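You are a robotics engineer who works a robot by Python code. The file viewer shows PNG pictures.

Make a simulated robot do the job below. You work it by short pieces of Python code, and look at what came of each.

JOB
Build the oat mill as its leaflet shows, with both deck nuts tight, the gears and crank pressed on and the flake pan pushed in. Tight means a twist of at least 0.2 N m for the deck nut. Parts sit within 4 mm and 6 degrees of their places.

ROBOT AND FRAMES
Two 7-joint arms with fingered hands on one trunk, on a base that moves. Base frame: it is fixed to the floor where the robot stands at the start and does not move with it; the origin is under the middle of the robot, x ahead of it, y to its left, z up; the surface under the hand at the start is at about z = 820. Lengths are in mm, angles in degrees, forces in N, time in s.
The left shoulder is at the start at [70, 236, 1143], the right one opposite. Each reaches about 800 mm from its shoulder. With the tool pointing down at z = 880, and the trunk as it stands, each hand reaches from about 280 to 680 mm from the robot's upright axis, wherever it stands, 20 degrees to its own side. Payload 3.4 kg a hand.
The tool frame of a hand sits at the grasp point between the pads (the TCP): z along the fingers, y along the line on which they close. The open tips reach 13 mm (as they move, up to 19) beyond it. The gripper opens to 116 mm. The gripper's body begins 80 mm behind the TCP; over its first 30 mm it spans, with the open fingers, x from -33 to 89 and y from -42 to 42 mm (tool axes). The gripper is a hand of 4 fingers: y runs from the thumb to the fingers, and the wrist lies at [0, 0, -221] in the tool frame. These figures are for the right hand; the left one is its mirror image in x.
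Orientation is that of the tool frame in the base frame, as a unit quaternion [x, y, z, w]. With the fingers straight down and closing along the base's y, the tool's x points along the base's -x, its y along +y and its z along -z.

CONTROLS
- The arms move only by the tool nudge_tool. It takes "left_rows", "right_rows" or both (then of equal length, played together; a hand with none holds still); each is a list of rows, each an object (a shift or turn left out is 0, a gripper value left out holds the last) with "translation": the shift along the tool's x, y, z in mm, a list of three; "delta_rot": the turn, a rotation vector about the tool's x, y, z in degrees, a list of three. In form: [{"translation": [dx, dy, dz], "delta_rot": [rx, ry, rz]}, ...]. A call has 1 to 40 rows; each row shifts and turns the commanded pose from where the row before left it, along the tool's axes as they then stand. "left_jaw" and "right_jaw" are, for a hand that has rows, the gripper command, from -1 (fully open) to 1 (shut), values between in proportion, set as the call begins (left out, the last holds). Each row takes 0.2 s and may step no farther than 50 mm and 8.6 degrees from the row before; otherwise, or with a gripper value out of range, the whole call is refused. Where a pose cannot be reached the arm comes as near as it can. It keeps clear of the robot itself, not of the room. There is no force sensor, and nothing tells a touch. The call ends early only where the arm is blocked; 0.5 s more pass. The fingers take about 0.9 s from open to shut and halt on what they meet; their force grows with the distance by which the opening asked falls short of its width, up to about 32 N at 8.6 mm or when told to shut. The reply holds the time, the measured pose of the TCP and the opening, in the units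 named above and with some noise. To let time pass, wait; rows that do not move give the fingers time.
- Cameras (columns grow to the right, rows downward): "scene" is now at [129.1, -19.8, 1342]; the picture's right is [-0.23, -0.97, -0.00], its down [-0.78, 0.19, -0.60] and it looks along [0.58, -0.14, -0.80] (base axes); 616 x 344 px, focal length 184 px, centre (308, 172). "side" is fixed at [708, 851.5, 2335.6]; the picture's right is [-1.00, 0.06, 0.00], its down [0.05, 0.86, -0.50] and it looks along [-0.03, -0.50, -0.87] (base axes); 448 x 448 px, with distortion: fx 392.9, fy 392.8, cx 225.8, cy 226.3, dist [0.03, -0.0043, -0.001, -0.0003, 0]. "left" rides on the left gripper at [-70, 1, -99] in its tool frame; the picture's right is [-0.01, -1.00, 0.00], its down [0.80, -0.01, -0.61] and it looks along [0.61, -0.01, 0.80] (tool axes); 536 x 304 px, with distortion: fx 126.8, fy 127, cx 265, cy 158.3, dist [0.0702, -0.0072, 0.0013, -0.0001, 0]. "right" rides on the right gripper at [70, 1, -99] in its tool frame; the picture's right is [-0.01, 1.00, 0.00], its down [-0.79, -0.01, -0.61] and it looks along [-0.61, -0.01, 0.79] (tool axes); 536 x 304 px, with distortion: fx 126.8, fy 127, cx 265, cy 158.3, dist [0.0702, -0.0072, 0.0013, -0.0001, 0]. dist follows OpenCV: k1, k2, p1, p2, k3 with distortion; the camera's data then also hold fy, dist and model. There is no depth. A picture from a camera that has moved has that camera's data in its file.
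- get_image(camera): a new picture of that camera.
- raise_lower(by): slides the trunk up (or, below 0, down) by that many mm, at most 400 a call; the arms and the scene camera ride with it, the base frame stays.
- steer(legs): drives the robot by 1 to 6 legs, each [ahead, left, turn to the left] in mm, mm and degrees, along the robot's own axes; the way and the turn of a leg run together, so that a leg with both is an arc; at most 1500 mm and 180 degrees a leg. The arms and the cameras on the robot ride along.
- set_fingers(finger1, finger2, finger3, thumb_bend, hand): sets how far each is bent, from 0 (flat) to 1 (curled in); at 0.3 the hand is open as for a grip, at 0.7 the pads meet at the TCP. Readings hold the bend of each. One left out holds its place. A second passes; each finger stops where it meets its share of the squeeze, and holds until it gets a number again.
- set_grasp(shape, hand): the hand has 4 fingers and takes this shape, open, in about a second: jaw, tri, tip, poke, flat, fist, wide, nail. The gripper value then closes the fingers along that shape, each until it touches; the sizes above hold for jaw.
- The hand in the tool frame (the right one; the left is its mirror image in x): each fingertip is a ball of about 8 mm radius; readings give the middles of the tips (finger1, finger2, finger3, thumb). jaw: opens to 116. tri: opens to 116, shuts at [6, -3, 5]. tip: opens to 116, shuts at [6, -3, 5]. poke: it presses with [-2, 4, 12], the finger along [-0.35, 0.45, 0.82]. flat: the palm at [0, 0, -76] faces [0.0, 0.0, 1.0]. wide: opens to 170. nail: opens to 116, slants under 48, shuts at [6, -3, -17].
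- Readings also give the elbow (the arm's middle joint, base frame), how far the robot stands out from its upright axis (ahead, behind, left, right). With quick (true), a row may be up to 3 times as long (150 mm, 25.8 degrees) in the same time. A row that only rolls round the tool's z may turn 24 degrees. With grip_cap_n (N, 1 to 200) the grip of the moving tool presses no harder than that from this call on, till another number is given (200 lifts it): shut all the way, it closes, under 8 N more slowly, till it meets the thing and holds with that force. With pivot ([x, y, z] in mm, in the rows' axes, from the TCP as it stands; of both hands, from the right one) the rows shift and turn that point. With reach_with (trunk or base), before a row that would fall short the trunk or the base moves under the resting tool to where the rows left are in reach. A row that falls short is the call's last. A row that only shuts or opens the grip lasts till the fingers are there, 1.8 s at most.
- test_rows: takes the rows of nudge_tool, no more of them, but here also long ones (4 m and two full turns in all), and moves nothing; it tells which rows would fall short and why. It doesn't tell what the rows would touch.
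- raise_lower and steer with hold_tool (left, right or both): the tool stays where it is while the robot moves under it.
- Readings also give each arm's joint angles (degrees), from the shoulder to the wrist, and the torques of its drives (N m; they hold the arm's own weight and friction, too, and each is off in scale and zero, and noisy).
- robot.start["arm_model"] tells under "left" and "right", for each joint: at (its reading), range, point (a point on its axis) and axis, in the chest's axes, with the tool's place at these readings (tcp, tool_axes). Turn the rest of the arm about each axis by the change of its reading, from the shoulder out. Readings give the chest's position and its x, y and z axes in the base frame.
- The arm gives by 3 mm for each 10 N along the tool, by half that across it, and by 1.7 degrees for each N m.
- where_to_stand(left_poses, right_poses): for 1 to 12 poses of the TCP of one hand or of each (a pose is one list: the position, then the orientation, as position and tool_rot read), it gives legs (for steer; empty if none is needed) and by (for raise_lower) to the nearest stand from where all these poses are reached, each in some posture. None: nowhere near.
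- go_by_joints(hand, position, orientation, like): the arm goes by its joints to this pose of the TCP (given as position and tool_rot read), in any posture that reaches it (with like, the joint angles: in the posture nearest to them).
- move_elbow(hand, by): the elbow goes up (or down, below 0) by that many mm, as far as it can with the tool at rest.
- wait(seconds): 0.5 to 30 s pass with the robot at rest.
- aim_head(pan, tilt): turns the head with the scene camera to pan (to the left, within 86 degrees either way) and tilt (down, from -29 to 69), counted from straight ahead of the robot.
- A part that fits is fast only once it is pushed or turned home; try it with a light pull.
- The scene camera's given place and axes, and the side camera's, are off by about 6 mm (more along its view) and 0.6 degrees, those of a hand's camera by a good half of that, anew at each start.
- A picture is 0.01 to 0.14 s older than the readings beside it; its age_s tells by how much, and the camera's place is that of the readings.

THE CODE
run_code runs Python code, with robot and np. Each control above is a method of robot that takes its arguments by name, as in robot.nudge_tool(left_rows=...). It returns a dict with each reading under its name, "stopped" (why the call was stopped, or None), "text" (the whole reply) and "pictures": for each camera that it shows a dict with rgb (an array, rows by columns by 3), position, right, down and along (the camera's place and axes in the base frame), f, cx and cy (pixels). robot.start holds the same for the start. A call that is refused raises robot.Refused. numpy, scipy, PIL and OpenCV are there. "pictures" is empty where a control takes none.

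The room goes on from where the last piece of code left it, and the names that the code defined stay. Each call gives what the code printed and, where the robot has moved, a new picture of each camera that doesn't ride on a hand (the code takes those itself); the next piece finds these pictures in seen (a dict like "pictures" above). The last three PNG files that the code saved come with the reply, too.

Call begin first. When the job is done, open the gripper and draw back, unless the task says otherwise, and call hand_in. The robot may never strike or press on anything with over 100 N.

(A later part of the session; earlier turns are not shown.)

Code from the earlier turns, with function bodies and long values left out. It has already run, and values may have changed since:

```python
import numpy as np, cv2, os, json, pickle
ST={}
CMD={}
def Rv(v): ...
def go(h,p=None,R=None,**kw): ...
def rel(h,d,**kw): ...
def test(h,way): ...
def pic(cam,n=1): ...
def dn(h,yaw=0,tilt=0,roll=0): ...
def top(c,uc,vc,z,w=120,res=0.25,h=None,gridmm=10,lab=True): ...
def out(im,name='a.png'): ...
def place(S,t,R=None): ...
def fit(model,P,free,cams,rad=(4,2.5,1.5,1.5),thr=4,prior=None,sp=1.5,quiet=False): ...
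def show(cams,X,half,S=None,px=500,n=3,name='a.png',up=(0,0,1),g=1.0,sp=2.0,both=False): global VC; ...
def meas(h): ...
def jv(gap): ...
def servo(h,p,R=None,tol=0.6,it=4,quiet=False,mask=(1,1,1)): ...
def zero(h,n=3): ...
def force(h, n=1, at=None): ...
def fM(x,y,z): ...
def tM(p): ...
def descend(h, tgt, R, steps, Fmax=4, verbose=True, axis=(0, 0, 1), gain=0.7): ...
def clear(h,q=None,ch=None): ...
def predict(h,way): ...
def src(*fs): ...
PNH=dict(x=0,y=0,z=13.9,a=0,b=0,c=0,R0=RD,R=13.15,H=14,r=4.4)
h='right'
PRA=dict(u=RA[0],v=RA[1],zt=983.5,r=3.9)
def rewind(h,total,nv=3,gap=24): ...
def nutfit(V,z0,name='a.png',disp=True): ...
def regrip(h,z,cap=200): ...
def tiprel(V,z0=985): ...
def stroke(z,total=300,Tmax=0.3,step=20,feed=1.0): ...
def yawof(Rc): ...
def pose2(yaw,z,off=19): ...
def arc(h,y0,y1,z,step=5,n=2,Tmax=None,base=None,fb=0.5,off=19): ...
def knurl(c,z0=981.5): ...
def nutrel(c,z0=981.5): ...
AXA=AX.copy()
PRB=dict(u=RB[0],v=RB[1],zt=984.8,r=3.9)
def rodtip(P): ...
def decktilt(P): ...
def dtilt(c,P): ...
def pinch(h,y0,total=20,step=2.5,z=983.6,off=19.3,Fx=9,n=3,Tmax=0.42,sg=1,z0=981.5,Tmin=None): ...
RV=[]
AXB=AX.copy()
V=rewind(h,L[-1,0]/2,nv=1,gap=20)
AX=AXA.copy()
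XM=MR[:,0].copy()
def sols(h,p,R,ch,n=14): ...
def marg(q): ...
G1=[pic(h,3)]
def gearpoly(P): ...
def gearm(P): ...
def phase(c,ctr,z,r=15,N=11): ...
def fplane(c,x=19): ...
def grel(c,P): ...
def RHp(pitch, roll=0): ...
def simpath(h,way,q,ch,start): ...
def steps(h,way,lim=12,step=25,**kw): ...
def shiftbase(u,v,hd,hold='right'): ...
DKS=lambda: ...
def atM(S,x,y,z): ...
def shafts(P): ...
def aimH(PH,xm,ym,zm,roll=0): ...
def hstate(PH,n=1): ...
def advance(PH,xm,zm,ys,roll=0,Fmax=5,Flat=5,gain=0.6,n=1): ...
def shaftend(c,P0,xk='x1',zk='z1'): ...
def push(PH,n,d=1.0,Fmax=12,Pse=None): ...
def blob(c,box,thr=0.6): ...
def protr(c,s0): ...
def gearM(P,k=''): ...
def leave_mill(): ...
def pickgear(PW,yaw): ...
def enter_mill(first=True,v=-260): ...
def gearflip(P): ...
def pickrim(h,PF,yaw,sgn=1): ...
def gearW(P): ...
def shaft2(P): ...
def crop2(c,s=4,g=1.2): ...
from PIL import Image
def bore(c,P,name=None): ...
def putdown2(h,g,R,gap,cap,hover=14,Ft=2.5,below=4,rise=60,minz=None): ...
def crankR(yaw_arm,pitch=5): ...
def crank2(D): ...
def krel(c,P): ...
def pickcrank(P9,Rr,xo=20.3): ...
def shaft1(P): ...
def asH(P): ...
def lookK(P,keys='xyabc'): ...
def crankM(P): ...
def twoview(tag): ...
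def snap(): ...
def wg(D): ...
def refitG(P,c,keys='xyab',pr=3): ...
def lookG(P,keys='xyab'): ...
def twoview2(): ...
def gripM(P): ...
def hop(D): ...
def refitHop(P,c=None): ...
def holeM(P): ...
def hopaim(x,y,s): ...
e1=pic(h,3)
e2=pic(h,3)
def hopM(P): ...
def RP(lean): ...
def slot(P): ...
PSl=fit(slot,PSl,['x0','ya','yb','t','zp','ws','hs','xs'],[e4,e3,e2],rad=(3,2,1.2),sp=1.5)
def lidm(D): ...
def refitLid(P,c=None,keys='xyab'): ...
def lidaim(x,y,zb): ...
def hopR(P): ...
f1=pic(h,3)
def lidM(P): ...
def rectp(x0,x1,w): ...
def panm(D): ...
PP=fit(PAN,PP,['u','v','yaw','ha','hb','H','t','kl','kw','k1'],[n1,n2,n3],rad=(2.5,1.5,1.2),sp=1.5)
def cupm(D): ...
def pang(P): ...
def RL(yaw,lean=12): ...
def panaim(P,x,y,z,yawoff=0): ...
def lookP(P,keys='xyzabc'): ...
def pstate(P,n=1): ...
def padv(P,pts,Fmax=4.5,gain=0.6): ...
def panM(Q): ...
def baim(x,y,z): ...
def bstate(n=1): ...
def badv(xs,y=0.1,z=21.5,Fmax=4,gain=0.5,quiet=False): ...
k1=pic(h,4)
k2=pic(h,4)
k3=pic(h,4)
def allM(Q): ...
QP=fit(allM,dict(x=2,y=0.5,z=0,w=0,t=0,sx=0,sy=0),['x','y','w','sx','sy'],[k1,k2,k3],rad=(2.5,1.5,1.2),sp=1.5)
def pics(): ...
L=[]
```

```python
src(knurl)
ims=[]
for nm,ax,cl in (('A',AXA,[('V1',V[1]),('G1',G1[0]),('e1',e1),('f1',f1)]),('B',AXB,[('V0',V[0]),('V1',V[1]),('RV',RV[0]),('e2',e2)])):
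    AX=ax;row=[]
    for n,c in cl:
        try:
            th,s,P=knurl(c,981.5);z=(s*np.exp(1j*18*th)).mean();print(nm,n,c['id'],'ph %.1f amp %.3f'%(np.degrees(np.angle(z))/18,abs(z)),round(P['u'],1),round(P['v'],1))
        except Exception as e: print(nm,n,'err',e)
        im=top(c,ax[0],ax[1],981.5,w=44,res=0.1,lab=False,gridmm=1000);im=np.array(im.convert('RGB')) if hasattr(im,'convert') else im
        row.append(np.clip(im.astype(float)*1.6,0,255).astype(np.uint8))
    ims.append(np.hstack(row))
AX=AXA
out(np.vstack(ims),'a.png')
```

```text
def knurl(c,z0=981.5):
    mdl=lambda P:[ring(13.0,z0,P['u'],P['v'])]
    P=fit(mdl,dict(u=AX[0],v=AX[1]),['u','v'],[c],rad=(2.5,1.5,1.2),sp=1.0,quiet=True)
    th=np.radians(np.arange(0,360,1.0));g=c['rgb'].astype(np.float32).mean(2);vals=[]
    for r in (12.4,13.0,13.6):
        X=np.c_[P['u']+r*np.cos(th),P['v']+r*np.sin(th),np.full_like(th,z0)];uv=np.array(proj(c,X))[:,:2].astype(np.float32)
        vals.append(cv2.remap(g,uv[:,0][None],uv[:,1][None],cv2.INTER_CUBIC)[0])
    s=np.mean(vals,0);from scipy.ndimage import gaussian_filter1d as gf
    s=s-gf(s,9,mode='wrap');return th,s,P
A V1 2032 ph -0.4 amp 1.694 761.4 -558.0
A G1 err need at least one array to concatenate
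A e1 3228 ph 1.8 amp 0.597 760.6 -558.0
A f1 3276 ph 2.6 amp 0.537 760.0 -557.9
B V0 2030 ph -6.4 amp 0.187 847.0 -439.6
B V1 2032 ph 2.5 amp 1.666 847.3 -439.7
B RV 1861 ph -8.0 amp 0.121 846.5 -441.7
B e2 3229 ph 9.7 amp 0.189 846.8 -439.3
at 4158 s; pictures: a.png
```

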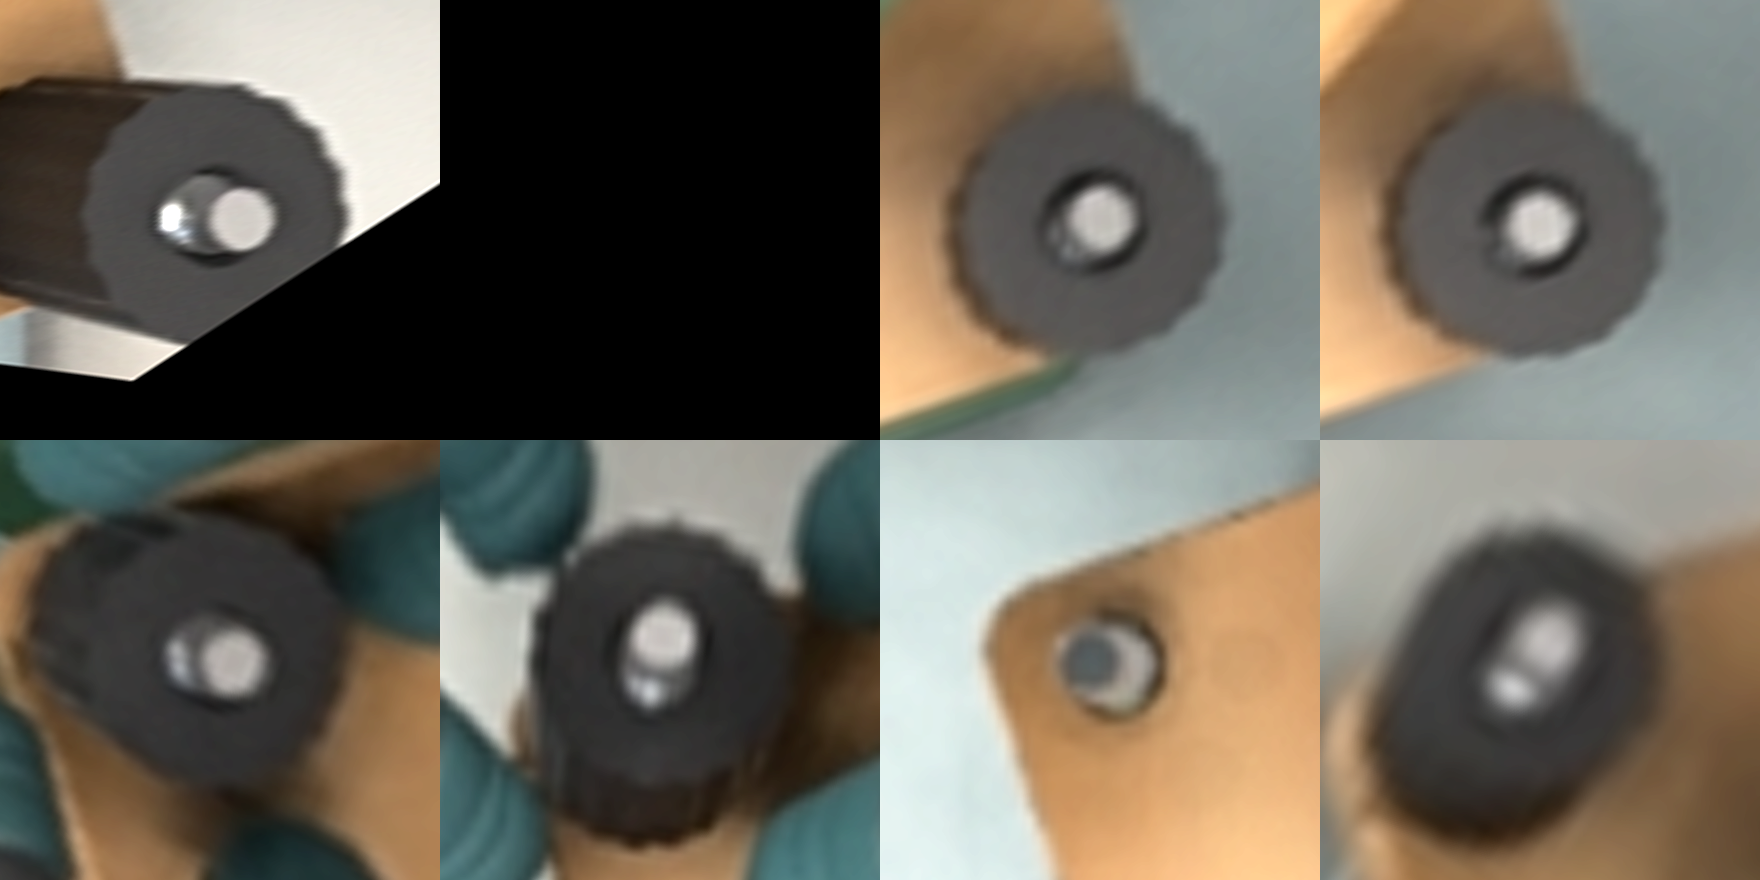

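```python
AX=AXA
pa,Ra=pose2(-122,983.6,19.3)
way=[(np.array(fM(-150,0,150)),RP(12)),(np.array(fM(-120,-50,255)),dn(h,-90)),(pa+[0,0,125],Ra),(pa+[0,0,60],Ra),(pa+[0,0,25],Ra)]
test(h,way+[(pa,Ra)]);predict(h,way+[(pa,Ra)])
steps(h,way[:3],lim=12,step=22,jaw=jv(38),cap=200)
steps(h,way[3:],lim=12,step=12)
c=pic(h,3);print(nutrel(c),tM(c['position']))
Image.fromarray(c['rgb'].astype(np.uint8)).resize((1608,912),Image.BICUBIC).save('a.png')
```

```text
every row is in reach
predict True [  87.  117. -117.   91.   91.  -61.   45.] {'up': 200, 'el': 210, 'fore': 213, 'hand': 216, 'cam': 231, 'wall': 36}
[73.2, 90.4, -99.8, 111.1, 71.3, -73.7, 47.2] {'up': 210, 'el': 219, 'fore': 227, 'hand': 226, 'cam': 230, 'wall': 109} el [ 592. -543. 1347.]
[79.3, 115.3, -88.9, 123.3, 88.9, -80.3, 48.1] {'up': 227, 'el': 242, 'fore': 247, 'hand': 214, 'cam': 251, 'wall': 48} el [ 496. -603. 1378.]
[83.6, 124.6, -93.7, 98.7, 92.6, -80.5, 45.3] {'up': 231, 'el': 246, 'fore': 259, 'hand': 258, 'cam': 321, 'wall': 34} el [ 452. -621. 1372.]
[82.7, 121.1, -104.3, 96.4, 91.3, -69.1, 46.7] {'up': 227, 'el': 239, 'fore': 239, 'hand': 242, 'cam': 303, 'wall': 37} el [ 465. -616. 1374.]
[83.6, 118.4, -110.5, 92.9, 92.2, -63.7, 45.5] {'up': 220, 'el': 229, 'fore': 225, 'hand': 241, 'cam': 300, 'wall': 42} el [ 480. -608. 1362.]
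(array([20.03, -1.07, 27.34]), np.float64(2.182050930809739), array([ 760.47, -558.63,  981.5 ])) [ 16.52 -20.58 255.5 ]
at 4167 s; pictures: scene, side, a.png
```

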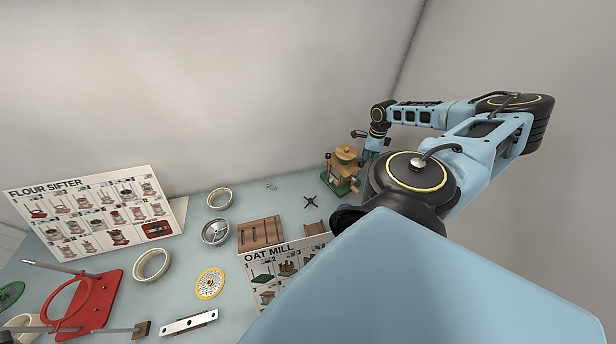

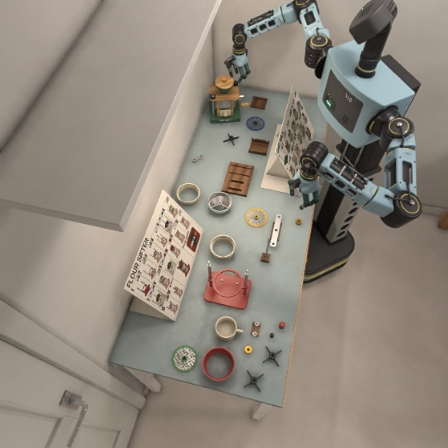

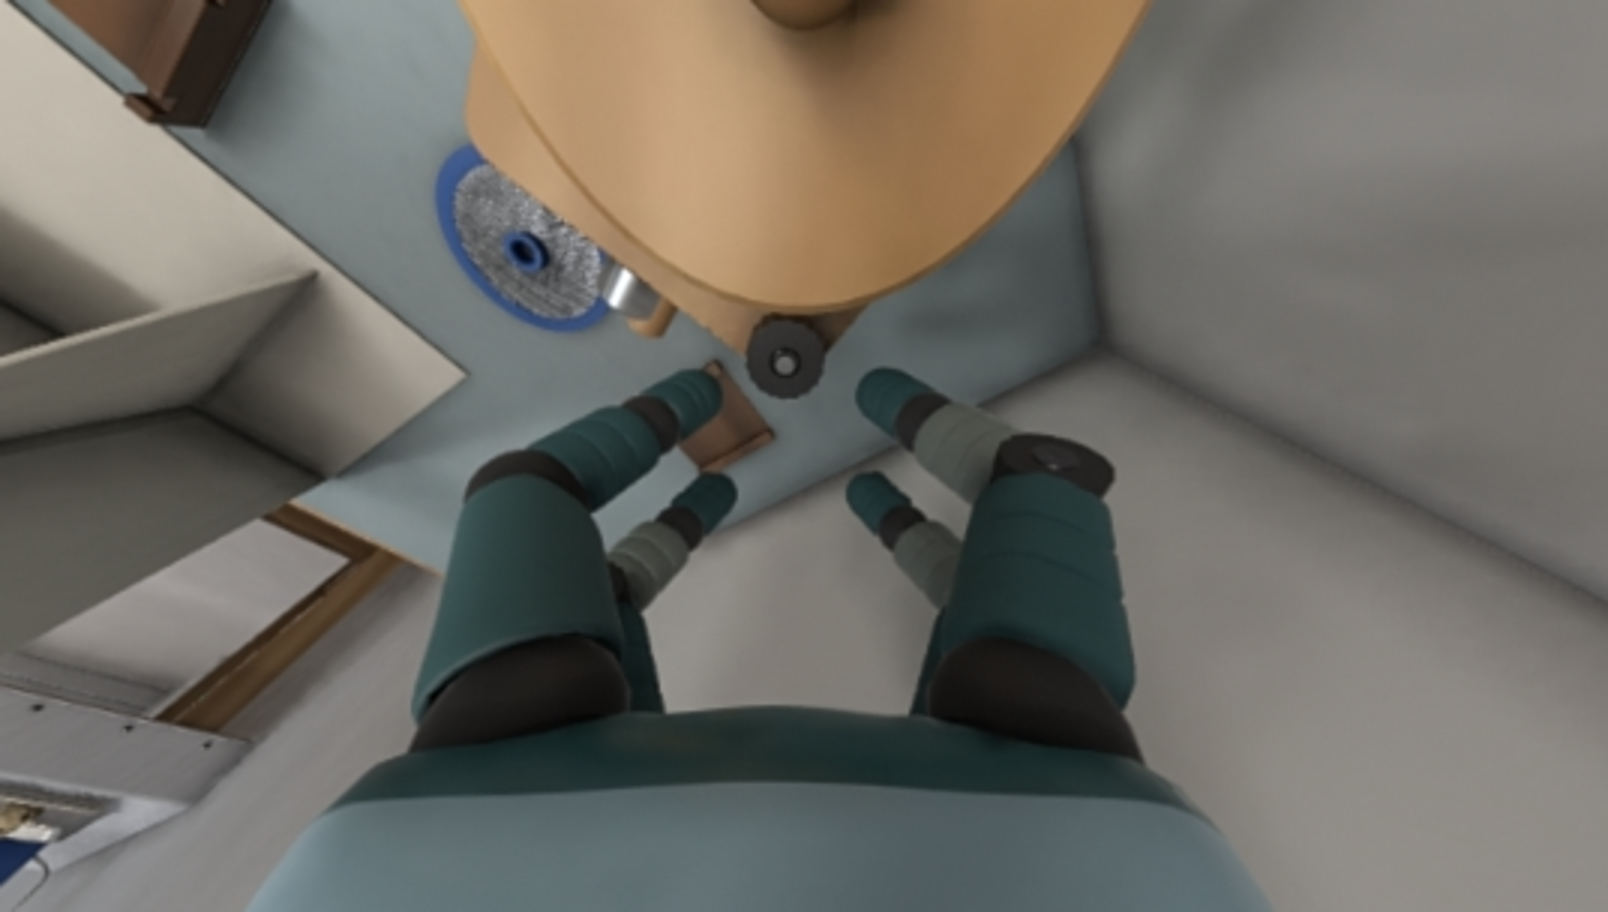

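```python
import inspect
c=pic(h,2)
print(c['tcp'][0], nutrel(c))
from PIL import Image
Image.fromarray(c['rgb'].astype(np.uint8)).resize((1072,608),Image.LANCZOS).save('a.png')
s=pic('scene',1)
Image.fromarray(s['rgb'].astype(np.uint8)).resize((1232,688),Image.LANCZOS).save('b.png')
print(ST[h+'_joint angles'],clear(h))
```

```text
[ 750.73 -576.26 1008.78] (array([20.03, -1.08, 27.34]), np.float64(2.1789398972850686), array([ 760.47, -558.64,  981.5 ]))
[83.6, 118.4, -110.5, 92.9, 92.2, -63.7, 45.5] {'up': 220, 'el': 229, 'fore': 225, 'hand': 241, 'cam': 300, 'wall': 42}
at 4167 s; pictures: a.png, b.png
```

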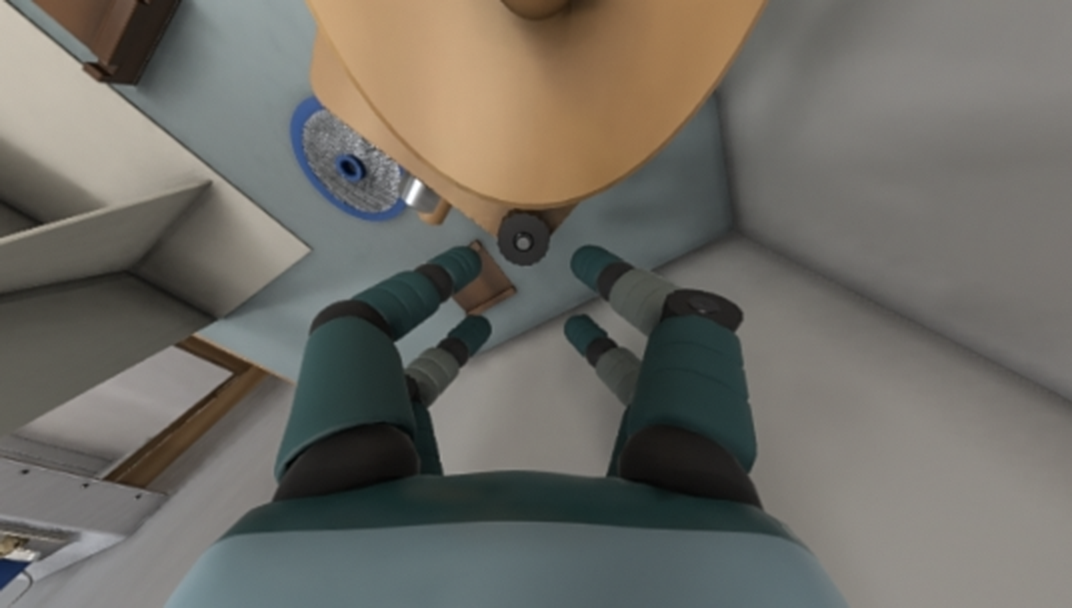

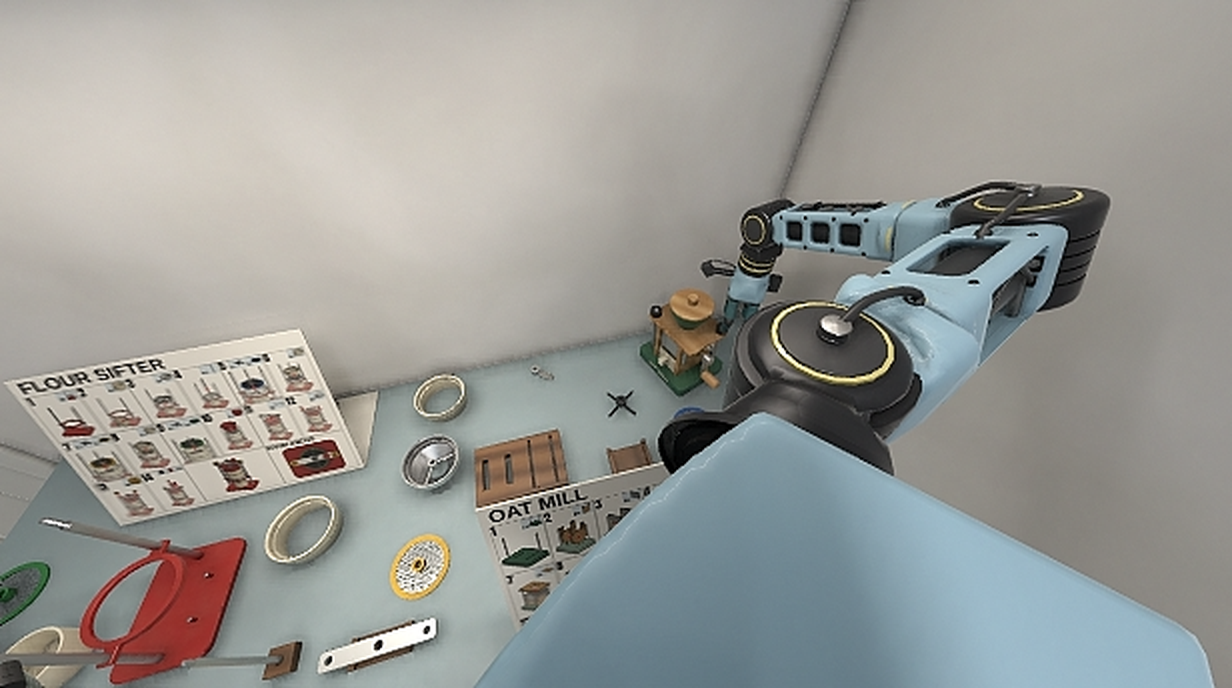

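```python
servo(h,*pose2(-122,983.6+12,19.3),tol=1,it=2,quiet=True)
lg=pinch(h,-122,total=10,step=2.5,Tmax=0.32)
c=pic(h,2)
Image.fromarray(c['rgb'].astype(np.uint8)).resize((1072,608),Image.LANCZOS).save('a.png')
print(ST[h+'_joint angles'],clear(h))
```

```text
start rel [19.55  0.38  1.64] phase 1.6 z 983.1
tips [[18.9, 17.9, 3.5], [-19.4, 4.9, 3.6], [-19.8, -4.5, 2.7], [19.3, -17.0, 2.6]]
2.5 t7 0.10 T 0.06 F [-0.11 -0.75  3.44] rel [18.19  1.2   2.2 ] ph -1.3
5.0 t7 0.20 T 0.14 F [ 0.59 -1.17  6.06] rel [19.11  1.01  0.85] ph 1.9
7.5 t7 0.22 T 0.20 F [0.51 0.46 6.77] rel [18.72  0.85  1.36] ph -0.2
10.0 t7 0.30 T 0.26 F [ 0.24 -0.42  4.11] rel [18.26  0.82  1.79] ph -1.6
end phase 1.0
[82.2, 116.5, -113.6, 92.6, 92.3, -59.5, 56.7] {'up': 220, 'el': 229, 'fore': 218, 'hand': 236, 'cam': 305, 'wall': 43}
at 4185 s; pictures: scene, side, a.png
```

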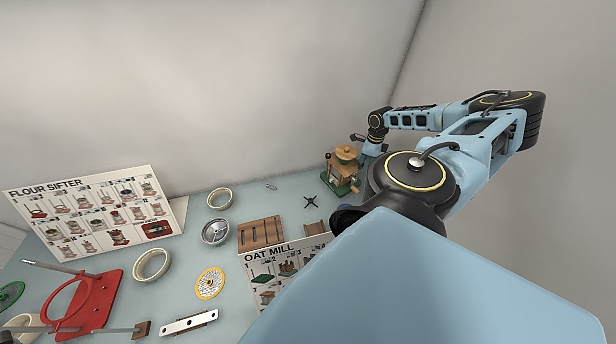

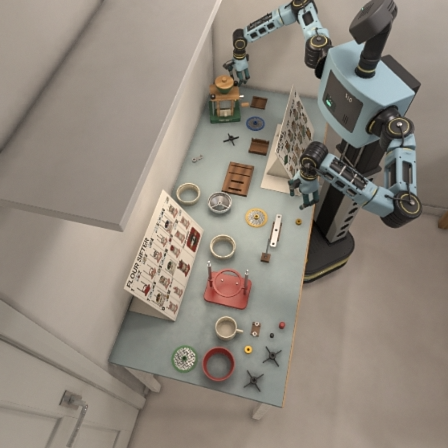

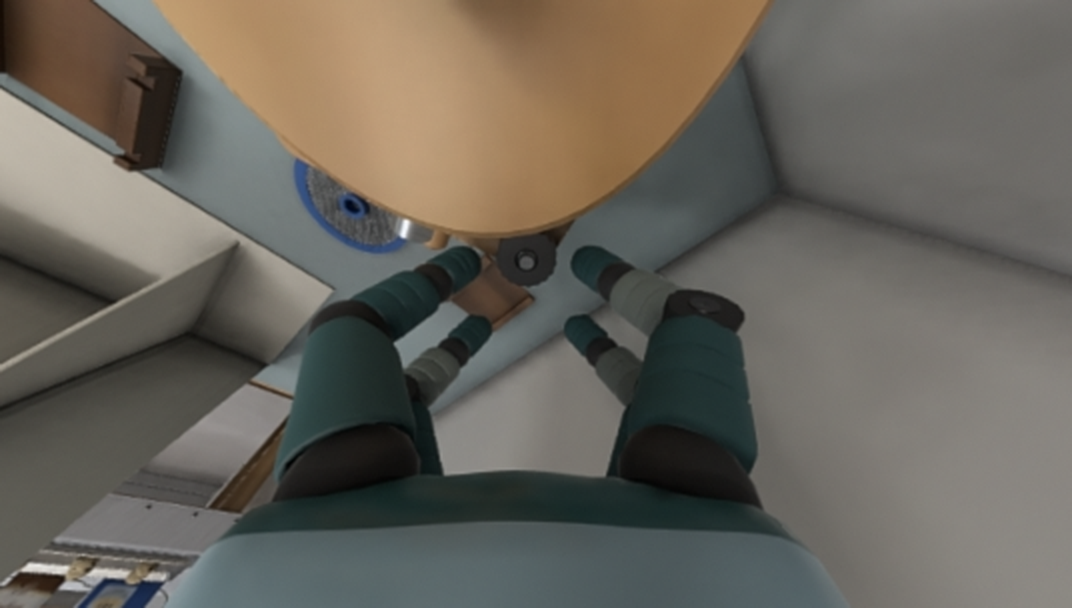

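```python
rel(h,(0,0,40),step=8,tol=15); rel(h,(0,0,95),step=20,tol=15)
print(meas(h)[0],ST[h+'_joint angles'],clear(h))
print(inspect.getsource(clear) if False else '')
AX=AXB
pA,RA=CMD[h]
ways={}
for name,yaws in [('via -40',(-80,-35,10,58)),('via -215',(-170,-215,-260,-302))]:
    way=[]
    for i,y in enumerate(yaws):
        pB,RB=pose2(58,1122,19.3)
        t=(i+1)/len(yaws)
        way.append((pA*(1-t)+pB*t,dn(h,y)))
    ways[name]=way
    print(name); predict(h,way)
```

```text
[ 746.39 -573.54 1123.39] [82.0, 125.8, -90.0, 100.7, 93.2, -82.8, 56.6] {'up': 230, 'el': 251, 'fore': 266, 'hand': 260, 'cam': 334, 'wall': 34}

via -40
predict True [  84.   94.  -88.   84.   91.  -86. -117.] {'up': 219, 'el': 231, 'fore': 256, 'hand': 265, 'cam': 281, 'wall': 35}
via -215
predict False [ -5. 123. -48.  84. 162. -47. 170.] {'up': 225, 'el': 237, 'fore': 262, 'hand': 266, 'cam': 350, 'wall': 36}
at 4189 s; pictures: scene, side
```

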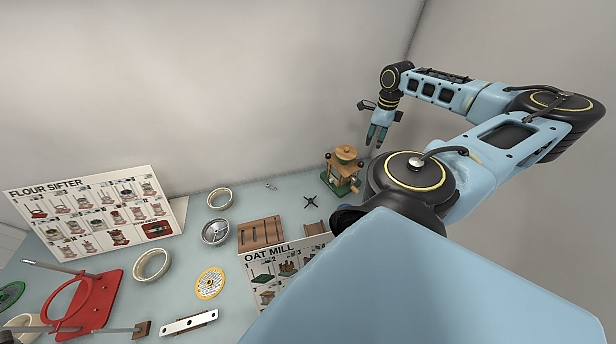

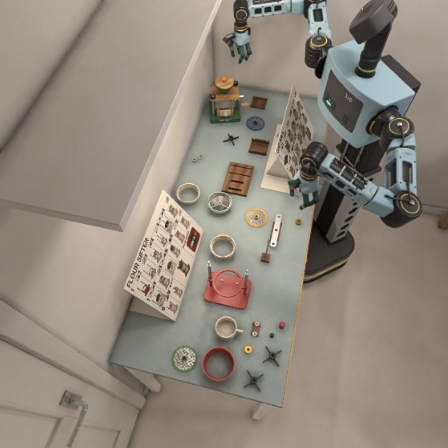

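```python
pA,RA=CMD[h]
pB,RB=pose2(74,1110,19.3); pB=pB+np.array([-40,0,0])
yaws=(-85,-35,20,74); way=[]
for i,y in enumerate(yaws):
    t=(i+1)/len(yaws); way.append((pA*(1-t)+pB*t,dn(h,y)))
predict(h,way)
steps(h,way,lim=15,step=20)
c=pic(h,2)
Image.fromarray(c['rgb'].astype(np.uint8)).resize((1072,608),Image.LANCZOS).save('a.png')
s=pic('scene',2)
Image.fromarray(s['rgb'].astype(np.uint8)[40:220,290:470]).resize((900,900),Image.LANCZOS).save('b.png')
```

```text
predict True [  83.  101.  -90.   98.   90.  -83. -128.] {'up': 221, 'el': 231, 'fore': 256, 'hand': 263, 'cam': 253, 'wall': 35}
[84.2, 121.0, -91.5, 101.9, 91.8, -82.7, 15.5] {'up': 231, 'el': 244, 'fore': 261, 'hand': 266, 'cam': 294, 'wall': 39} el [ 466. -617. 1376.]
[83.2, 114.7, -90.5, 101.0, 91.7, -83.0, -29.0] {'up': 227, 'el': 239, 'fore': 259, 'hand': 279, 'cam': 260, 'wall': 48} el [ 500. -604. 1372.]
[81.4, 108.9, -88.8, 101.2, 91.2, -82.6, -77.7] {'up': 224, 'el': 236, 'fore': 259, 'hand': 290, 'cam': 259, 'wall': 59} el [ 523. -595. 1374.]
[79.0, 102.0, -86.0, 98.4, 91.5, -83.0, -127.5] {'up': 222, 'el': 235, 'fore': 259, 'hand': 306, 'cam': 318, 'wall': 76} el [ 551. -577. 1368.]
at 4197 s; pictures: scene, side, a.png, b.png
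```

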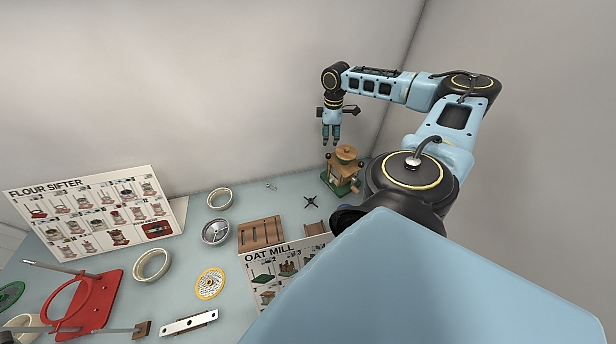

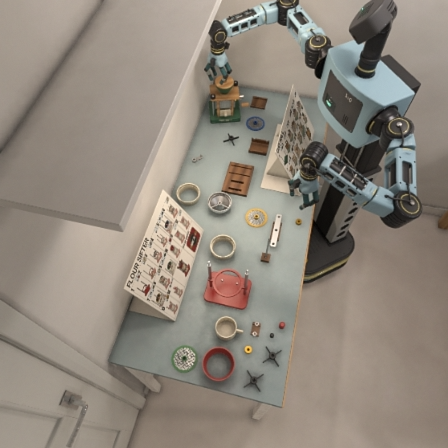

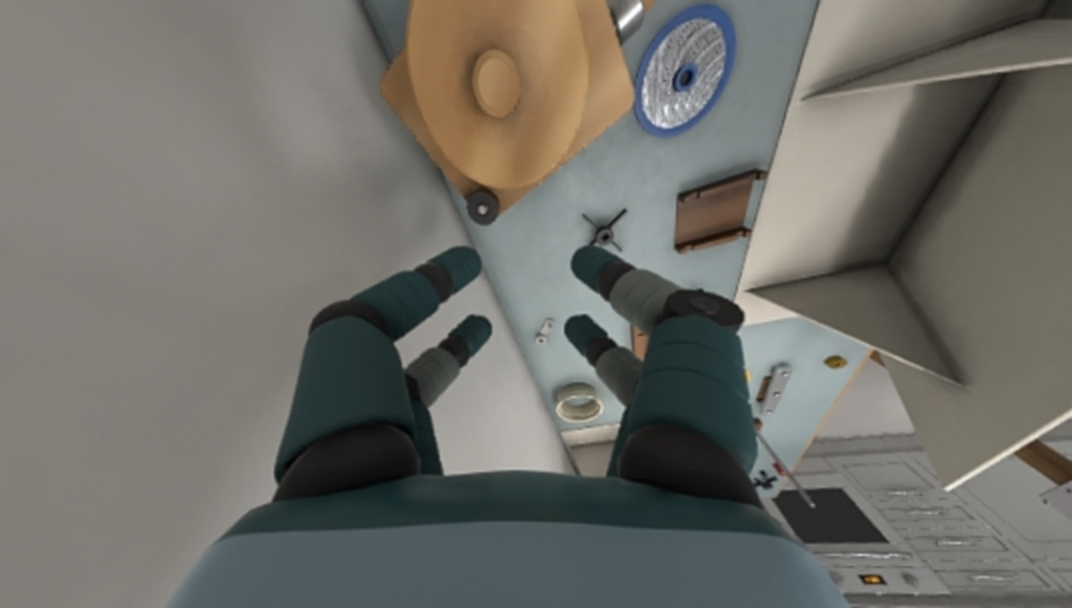

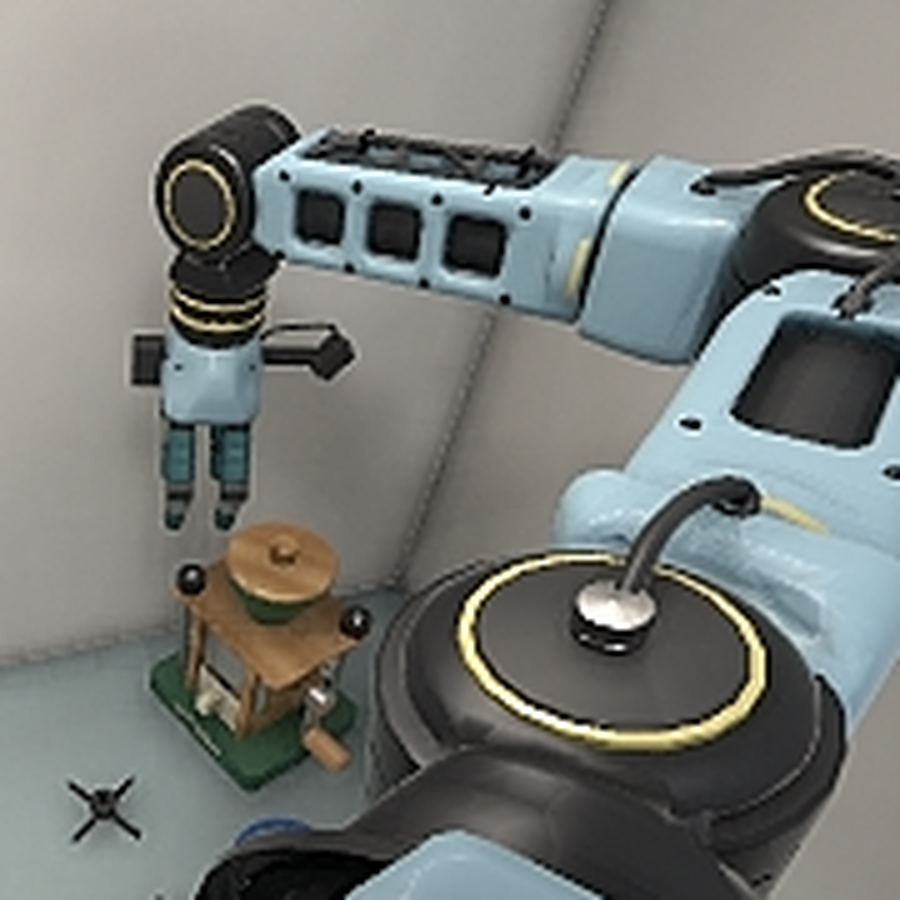

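```python
print('nut B now',nutrel(c))
zero(h)
pB,RB=pose2(72,1110,19.3)
ok=descend(h,pB,RB,[25,15,8,3,0],Fmax=5,axis=(-1,0,0))
print(ok,ST[h+'_joint angles'],clear(h))
if ok:
    zero(h)
    ok=descend(h,*pose2(72,983.6,19.3),[105,85,65,48,35],Fmax=6)
c=pic(h,2);print(ok,nutrel(c),ST[h+'_joint angles'],clear(h))
Image.fromarray(c['rgb'].astype(np.uint8)).resize((1072,608),Image.LANCZOS).save('a.png')
s=pic('scene',2)
Image.fromarray(s['rgb'].astype(np.uint8)[40:220,290:470]).resize((900,900),Image.LANCZOS).save('b.png')
```

```text
nut B now (array([  8.56, -38.29, 129.56]), np.float64(7.628439121610429), array([ 846.48, -440.16,  981.5 ]))
 s 25 e [-26.29  -1.11   0.55] F [-0.44  0.13 -0.81]
 s 15 e [-14.35   0.83   1.06] F [-0.56  0.02 -0.38]
 s 8 e [-7.85  0.4  -0.13] F [-0.03  0.05 -2.15]
 s 3 e [-2.16 -0.33  0.37] F [-0.53  0.19 -0.72]
 s 0 e [ 0.3   0.07 -0.06] F [-0.03  0.39 -0.94]
True [78.5, 94.5, -84.8, 86.6, 91.0, -84.1, -129.8] {'up': 219, 'el': 232, 'fore': 257, 'hand': 344, 'cam': 352, 'wall': 98}
 s 105 e [ -0.27  -0.04 105.16] F [ 0.27  0.45 -0.73]
 s 85 e [-0.25  0.09 84.04] F [0.06 0.36 0.11]
 s 65 e [-0.43  0.62 65.44] F [-0.34  0.61  0.36]
 s 48 e [-1.    0.15 49.08] F [ 0.    0.81 -0.  ]
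 s 35 e [ 1.39  0.04 32.14] F [ 0.01  1.07 -0.39]
True (array([20.15,  0.52, 34.26]), np.float64(8.62014193114588), array([ 847.32, -440.43,  981.5 ])) [69.5, 89.6, -91.7, 81.3, 93.3, -67.9, -130.9] {'up': 214, 'el': 224, 'fore': 248, 'hand': 330, 'cam': 332, 'wall': 112}
at 4208 s; pictures: scene, side, a.png, b.png
```

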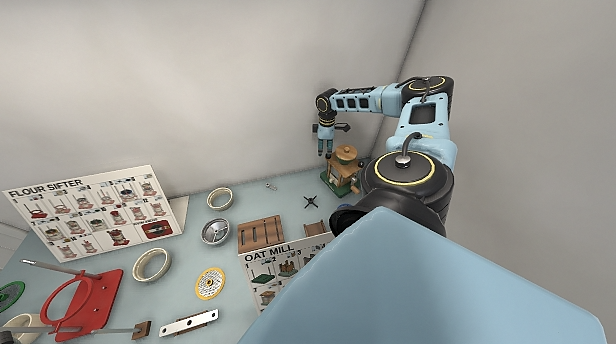

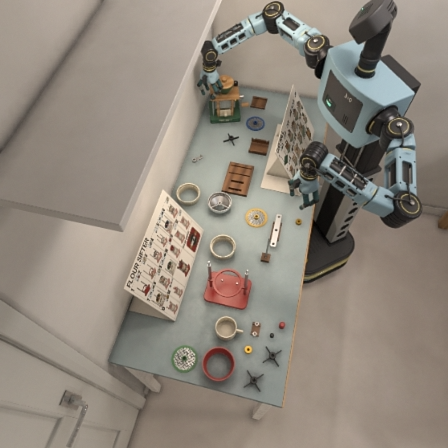

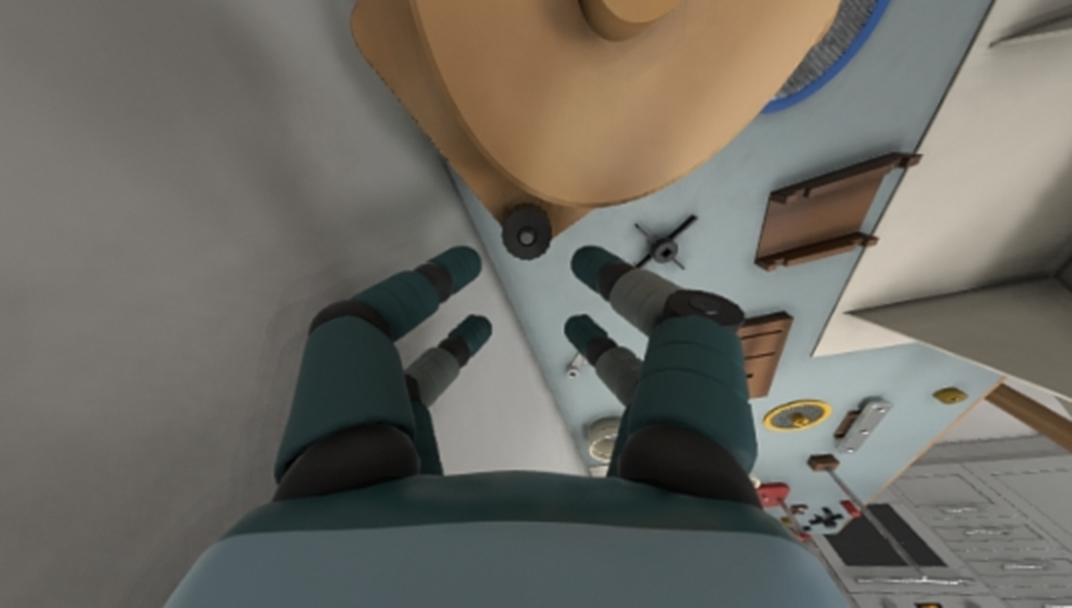

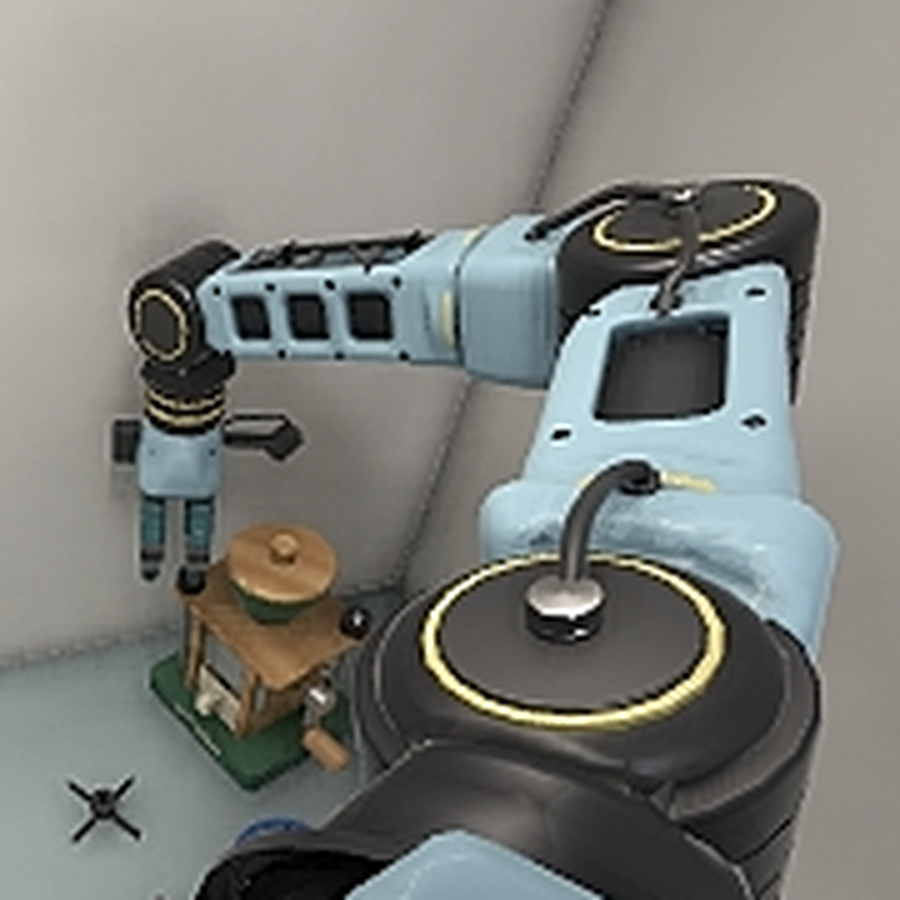

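```python
zero(h)
ok=descend(h,*pose2(72,983.6,19.3),[24,16,9],Fmax=5)
if ok:
    lg=pinch(h,72,total=12.5,step=2.5,Tmax=0.30)
c=pic(h,2)
Image.fromarray(c['rgb'].astype(np.uint8)).resize((1072,608),Image.LANCZOS).save('a.png')
print(ST[h+'_joint angles'],clear(h))
```

```text
s 24 e [-0.26  0.1  26.93] F [-0.44  0.05  1.17]
 s 16 e [-0.45 -0.61 15.89] F [ 0.1   0.13 -0.73]
 s 9 e [-0.81 -0.38  8.34] F [-0.47  0.22  1.23]
start rel [19.08  0.13  2.44] phase 8.5 z 983.9
tips [[19.1, 17.4, 3.7], [-18.8, 6.3, 2.8], [-18.6, -4.8, 3.3], [18.2, -18.4, 3.2]]
2.5 t7 0.16 T 0.09 F [ 0.55 -2.32  5.46] rel [19.19  0.2   1.61] ph 8.8
5.0 t7 0.19 T 0.17 F [1.31 0.13 5.45] rel [18.81 -0.08  1.77] ph 9.3
7.5 t7 0.31 T 0.23 F [ 0.43 -2.43  5.94] rel [18.47 -0.28  2.02] ph 8.8
10.0 t7 0.11 T 0.03 F [-6.83 -2.51  6.12] rel [21.67 -0.47  2.58] ph 9.7
12.5 t7 0.18 T 0.10 F [-5.95 -2.25  4.72] rel [21.98 -0.37  1.98] ph 8.3
end phase 8.9
[65.7, 86.5, -92.4, 77.0, 95.1, -63.7, -120.5] {'up': 210, 'el': 218, 'fore': 242, 'hand': 334, 'cam': 320, 'wall': 122}
at 4232 s; pictures: scene, side, a.png
```

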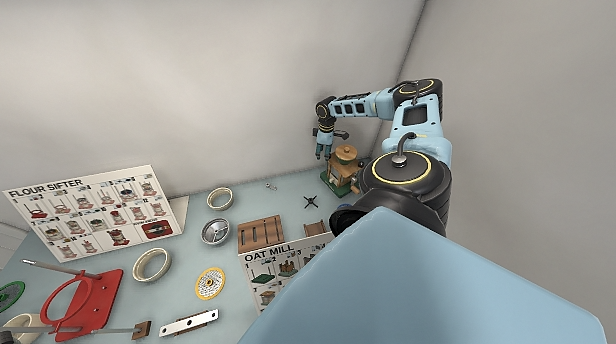

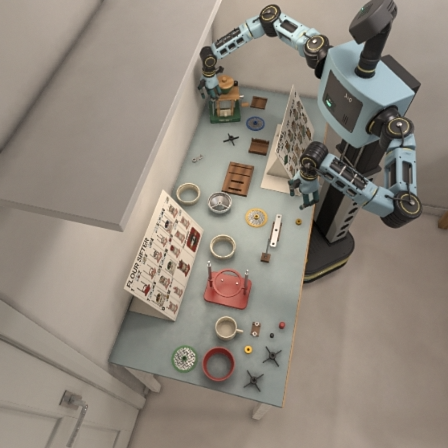

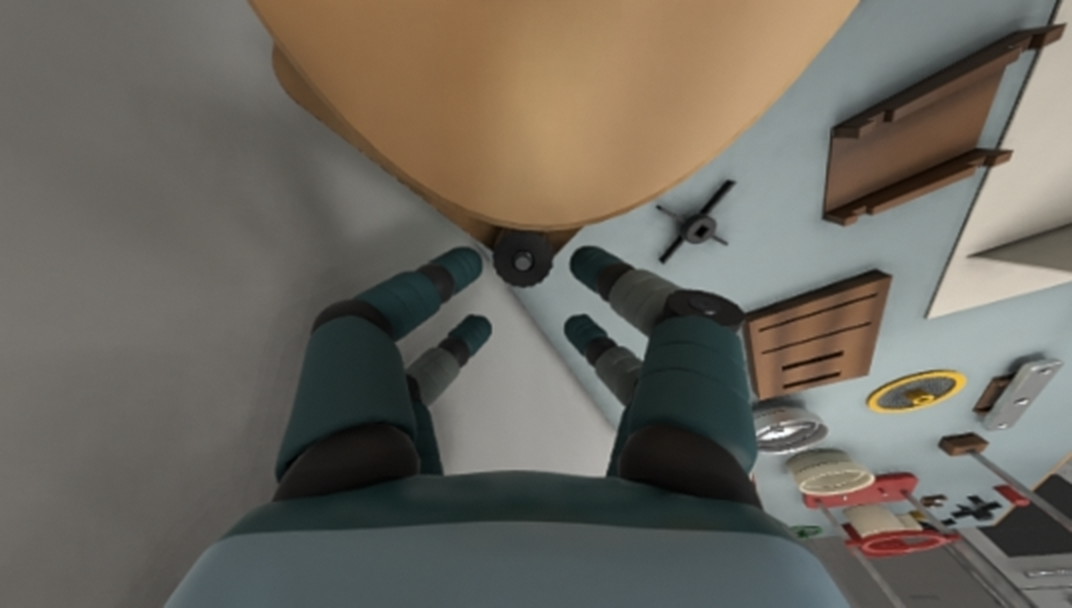

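```python
rel(h,(0,0,8),step=4,tol=15)
servo(h,*pose2(70,983.6+12,19.3),tol=1,it=2,quiet=True)
c=pic(h,3);print(nutrel(c))
lg=pinch(h,70,total=12,step=2,Tmax=0.30,Fx=5,z=982.6,off=19.0)
c=pic(h,2);print(nutrel(c))
```

```text
(array([19.63,  0.11, 13.34]), np.float64(8.597544634712555), array([ 846.48, -439.57,  981.5 ]))
start rel [19.    0.03  1.2 ] phase 8.4 z 982.7
tips [[19.1, 16.7, 3.5], [-19.2, 5.1, 3.5], [-18.9, -4.1, 3.3], [17.9, -17.9, 2.3]]
2.0 t7 0.15 T 0.11 F [ 0.77 -0.58  2.51] rel [18.95  0.03  1.7 ] ph 9.1
4.0 t7 0.18 T 0.18 F [0.9  1.97 2.39] rel [19.    0.05  1.1 ] ph 8.8
6.0 t7 -0.02 T -0.04 F [-4.29  0.49  3.49] rel [21.44  0.06  0.72] ph 8.1
8.0 t7 0.05 T 0.03 F [-4.12  0.47  5.55] rel [21.76 -0.09  1.17] ph 9.5
10.0 t7 0.06 T 0.04 F [-4.36  0.53  5.93] rel [21.57 -0.1   1.74] ph 8.9
12.0 t7 0.12 T 0.09 F [-4.7  -0.01  6.25] rel [22.87 -1.23  1.94] ph -6.4
end phase 8.8
(array([18.49, -0.76,  6.05]), np.float64(8.807540875868822), array([ 846.88, -439.11,  981.5 ]))
at 4257 s; pictures: scene, side
```

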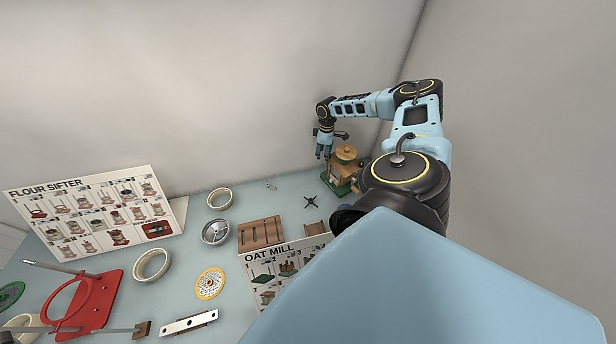

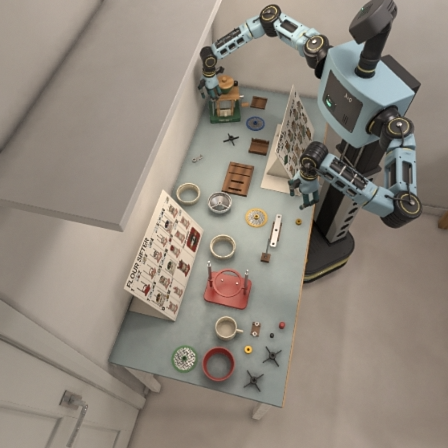

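```python
rel(h,(0,0,6),step=4,tol=15)
zero(h)
for y in (62,67,72,77):
    go(h,*pose2(y,983.6+10,19.3),step=5,ang=5,tol=15)
F=force(h,2);print('F',F)
c=pic(h,2);print(nutrel(c))
if np.linalg.norm(F)<4:
    lg=pinch(h,77,total=12,step=2,Tmax=0.29,Fx=4,z=983.2,off=19.0)
c=pic(h,2);print(nutrel(c))
Image.fromarray(c['rgb'].astype(np.uint8)).resize((1072,608),Image.LANCZOS).save('a.png')
```

```text
F [-0.16  0.08  0.23]
(array([19.26,  0.74,  9.79]), np.float64(8.016138682360774), array([ 846.77, -439.91,  981.5 ]))
start rel [18.29 -0.51  3.49] phase 7.3 z 985.0
tips [[18.6, 17.6, 3.6], [-18.4, 5.9, 2.6], [-18.9, -2.7, 2.7], [19.4, -17.8, 2.8]]
2.0 t7 0.03 T -0.00 F [-2.28  0.    4.69] rel [19.17  0.62  2.28] ph 9.5
4.0 t7 0.07 T 0.06 F [-2.06  0.75  3.18] rel [18.79  0.57  2.58] ph 8.7
6.0 t7 0.13 T 0.11 F [-2.59  0.22  3.1 ] rel [18.9   0.51  2.43] ph 8.7
8.0 t7 0.21 T 0.20 F [0.09 0.69 2.8 ] rel [18.88  0.4   2.66] ph 8.0
10.0 t7 0.31 T 0.31 F [0.72 1.85 3.98] rel [19.13  0.11  2.47] ph 8.0
end phase 9.0
(array([19.29,  0.65,  6.43]), np.float64(8.957923397236563), array([ 845.97, -439.6 ,  981.5 ]))
at 4280 s; pictures: scene, side, a.png
```

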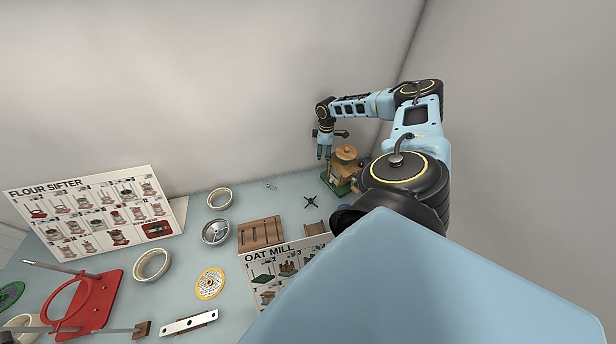

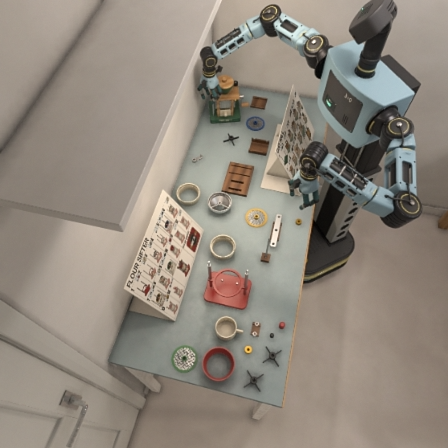

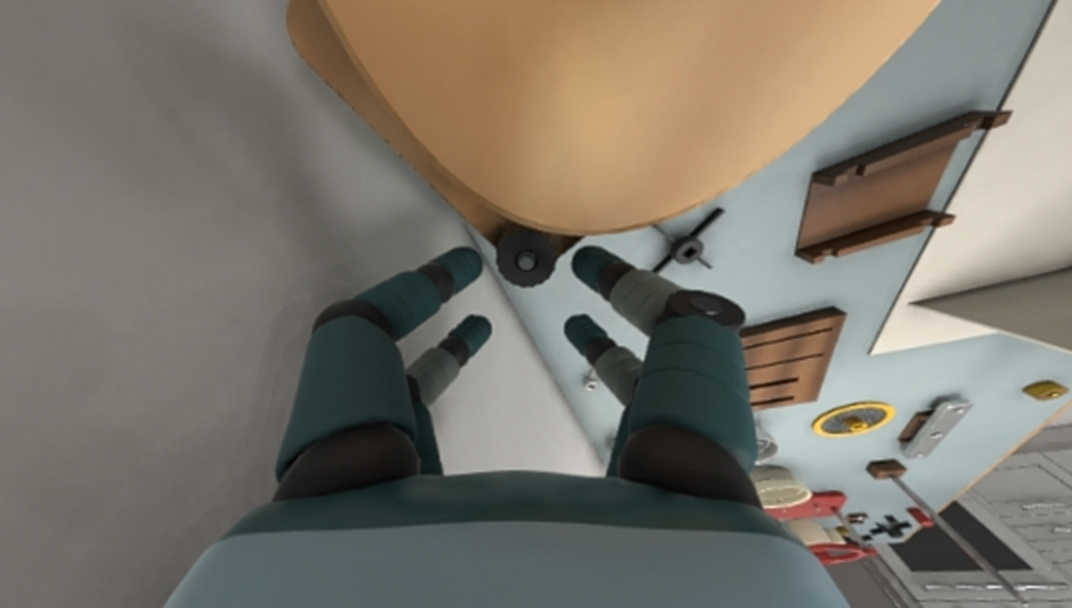

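```python
rel(h,(0,0,40),step=8,tol=15); rel(h,(-3,0,85),step=20,tol=15)
rel(h,(-60,20,0),step=15,tol=15)
print(meas(h)[0],ST[h+'_joint angles'],clear(h))
way=[(np.array([760,-350,1115.]),dn(h,74))]
predict(h,way);steps(h,way,lim=15,step=20)
c=pic(h,3)
Image.fromarray(c['rgb'].astype(np.uint8)).resize((1072,608),Image.LANCZOS).save('a.png')
s=pic('scene',4)
Image.fromarray(s['rgb'].astype(np.uint8)[125:215,300:390]).resize((900,900),Image.LANCZOS).save('b.png')
s=pic('side',4)
Image.fromarray(s['rgb'].astype(np.uint8)[60:140,190:270]).resize((800,800),Image.LANCZOS).save('c.png')
```

```text
[ 791.59 -404.34 1112.27] [68.4, 104.2, -77.4, 105.5, 92.4, -80.5, -115.3] {'up': 227, 'el': 246, 'fore': 268, 'hand': 286, 'cam': 290, 'wall': 73}
predict True [  69.  101.  -76.  114.   91.  -82. -111.] {'up': 225, 'el': 242, 'fore': 264, 'hand': 259, 'cam': 272, 'wall': 77}
[67.9, 101.4, -75.2, 114.3, 91.2, -81.9, -110.8] {'up': 225, 'el': 242, 'fore': 264, 'hand': 257, 'cam': 270, 'wall': 81} el [ 555. -573. 1378.]
at 4286 s; pictures: scene, side, a.png, b.png, c.png
```

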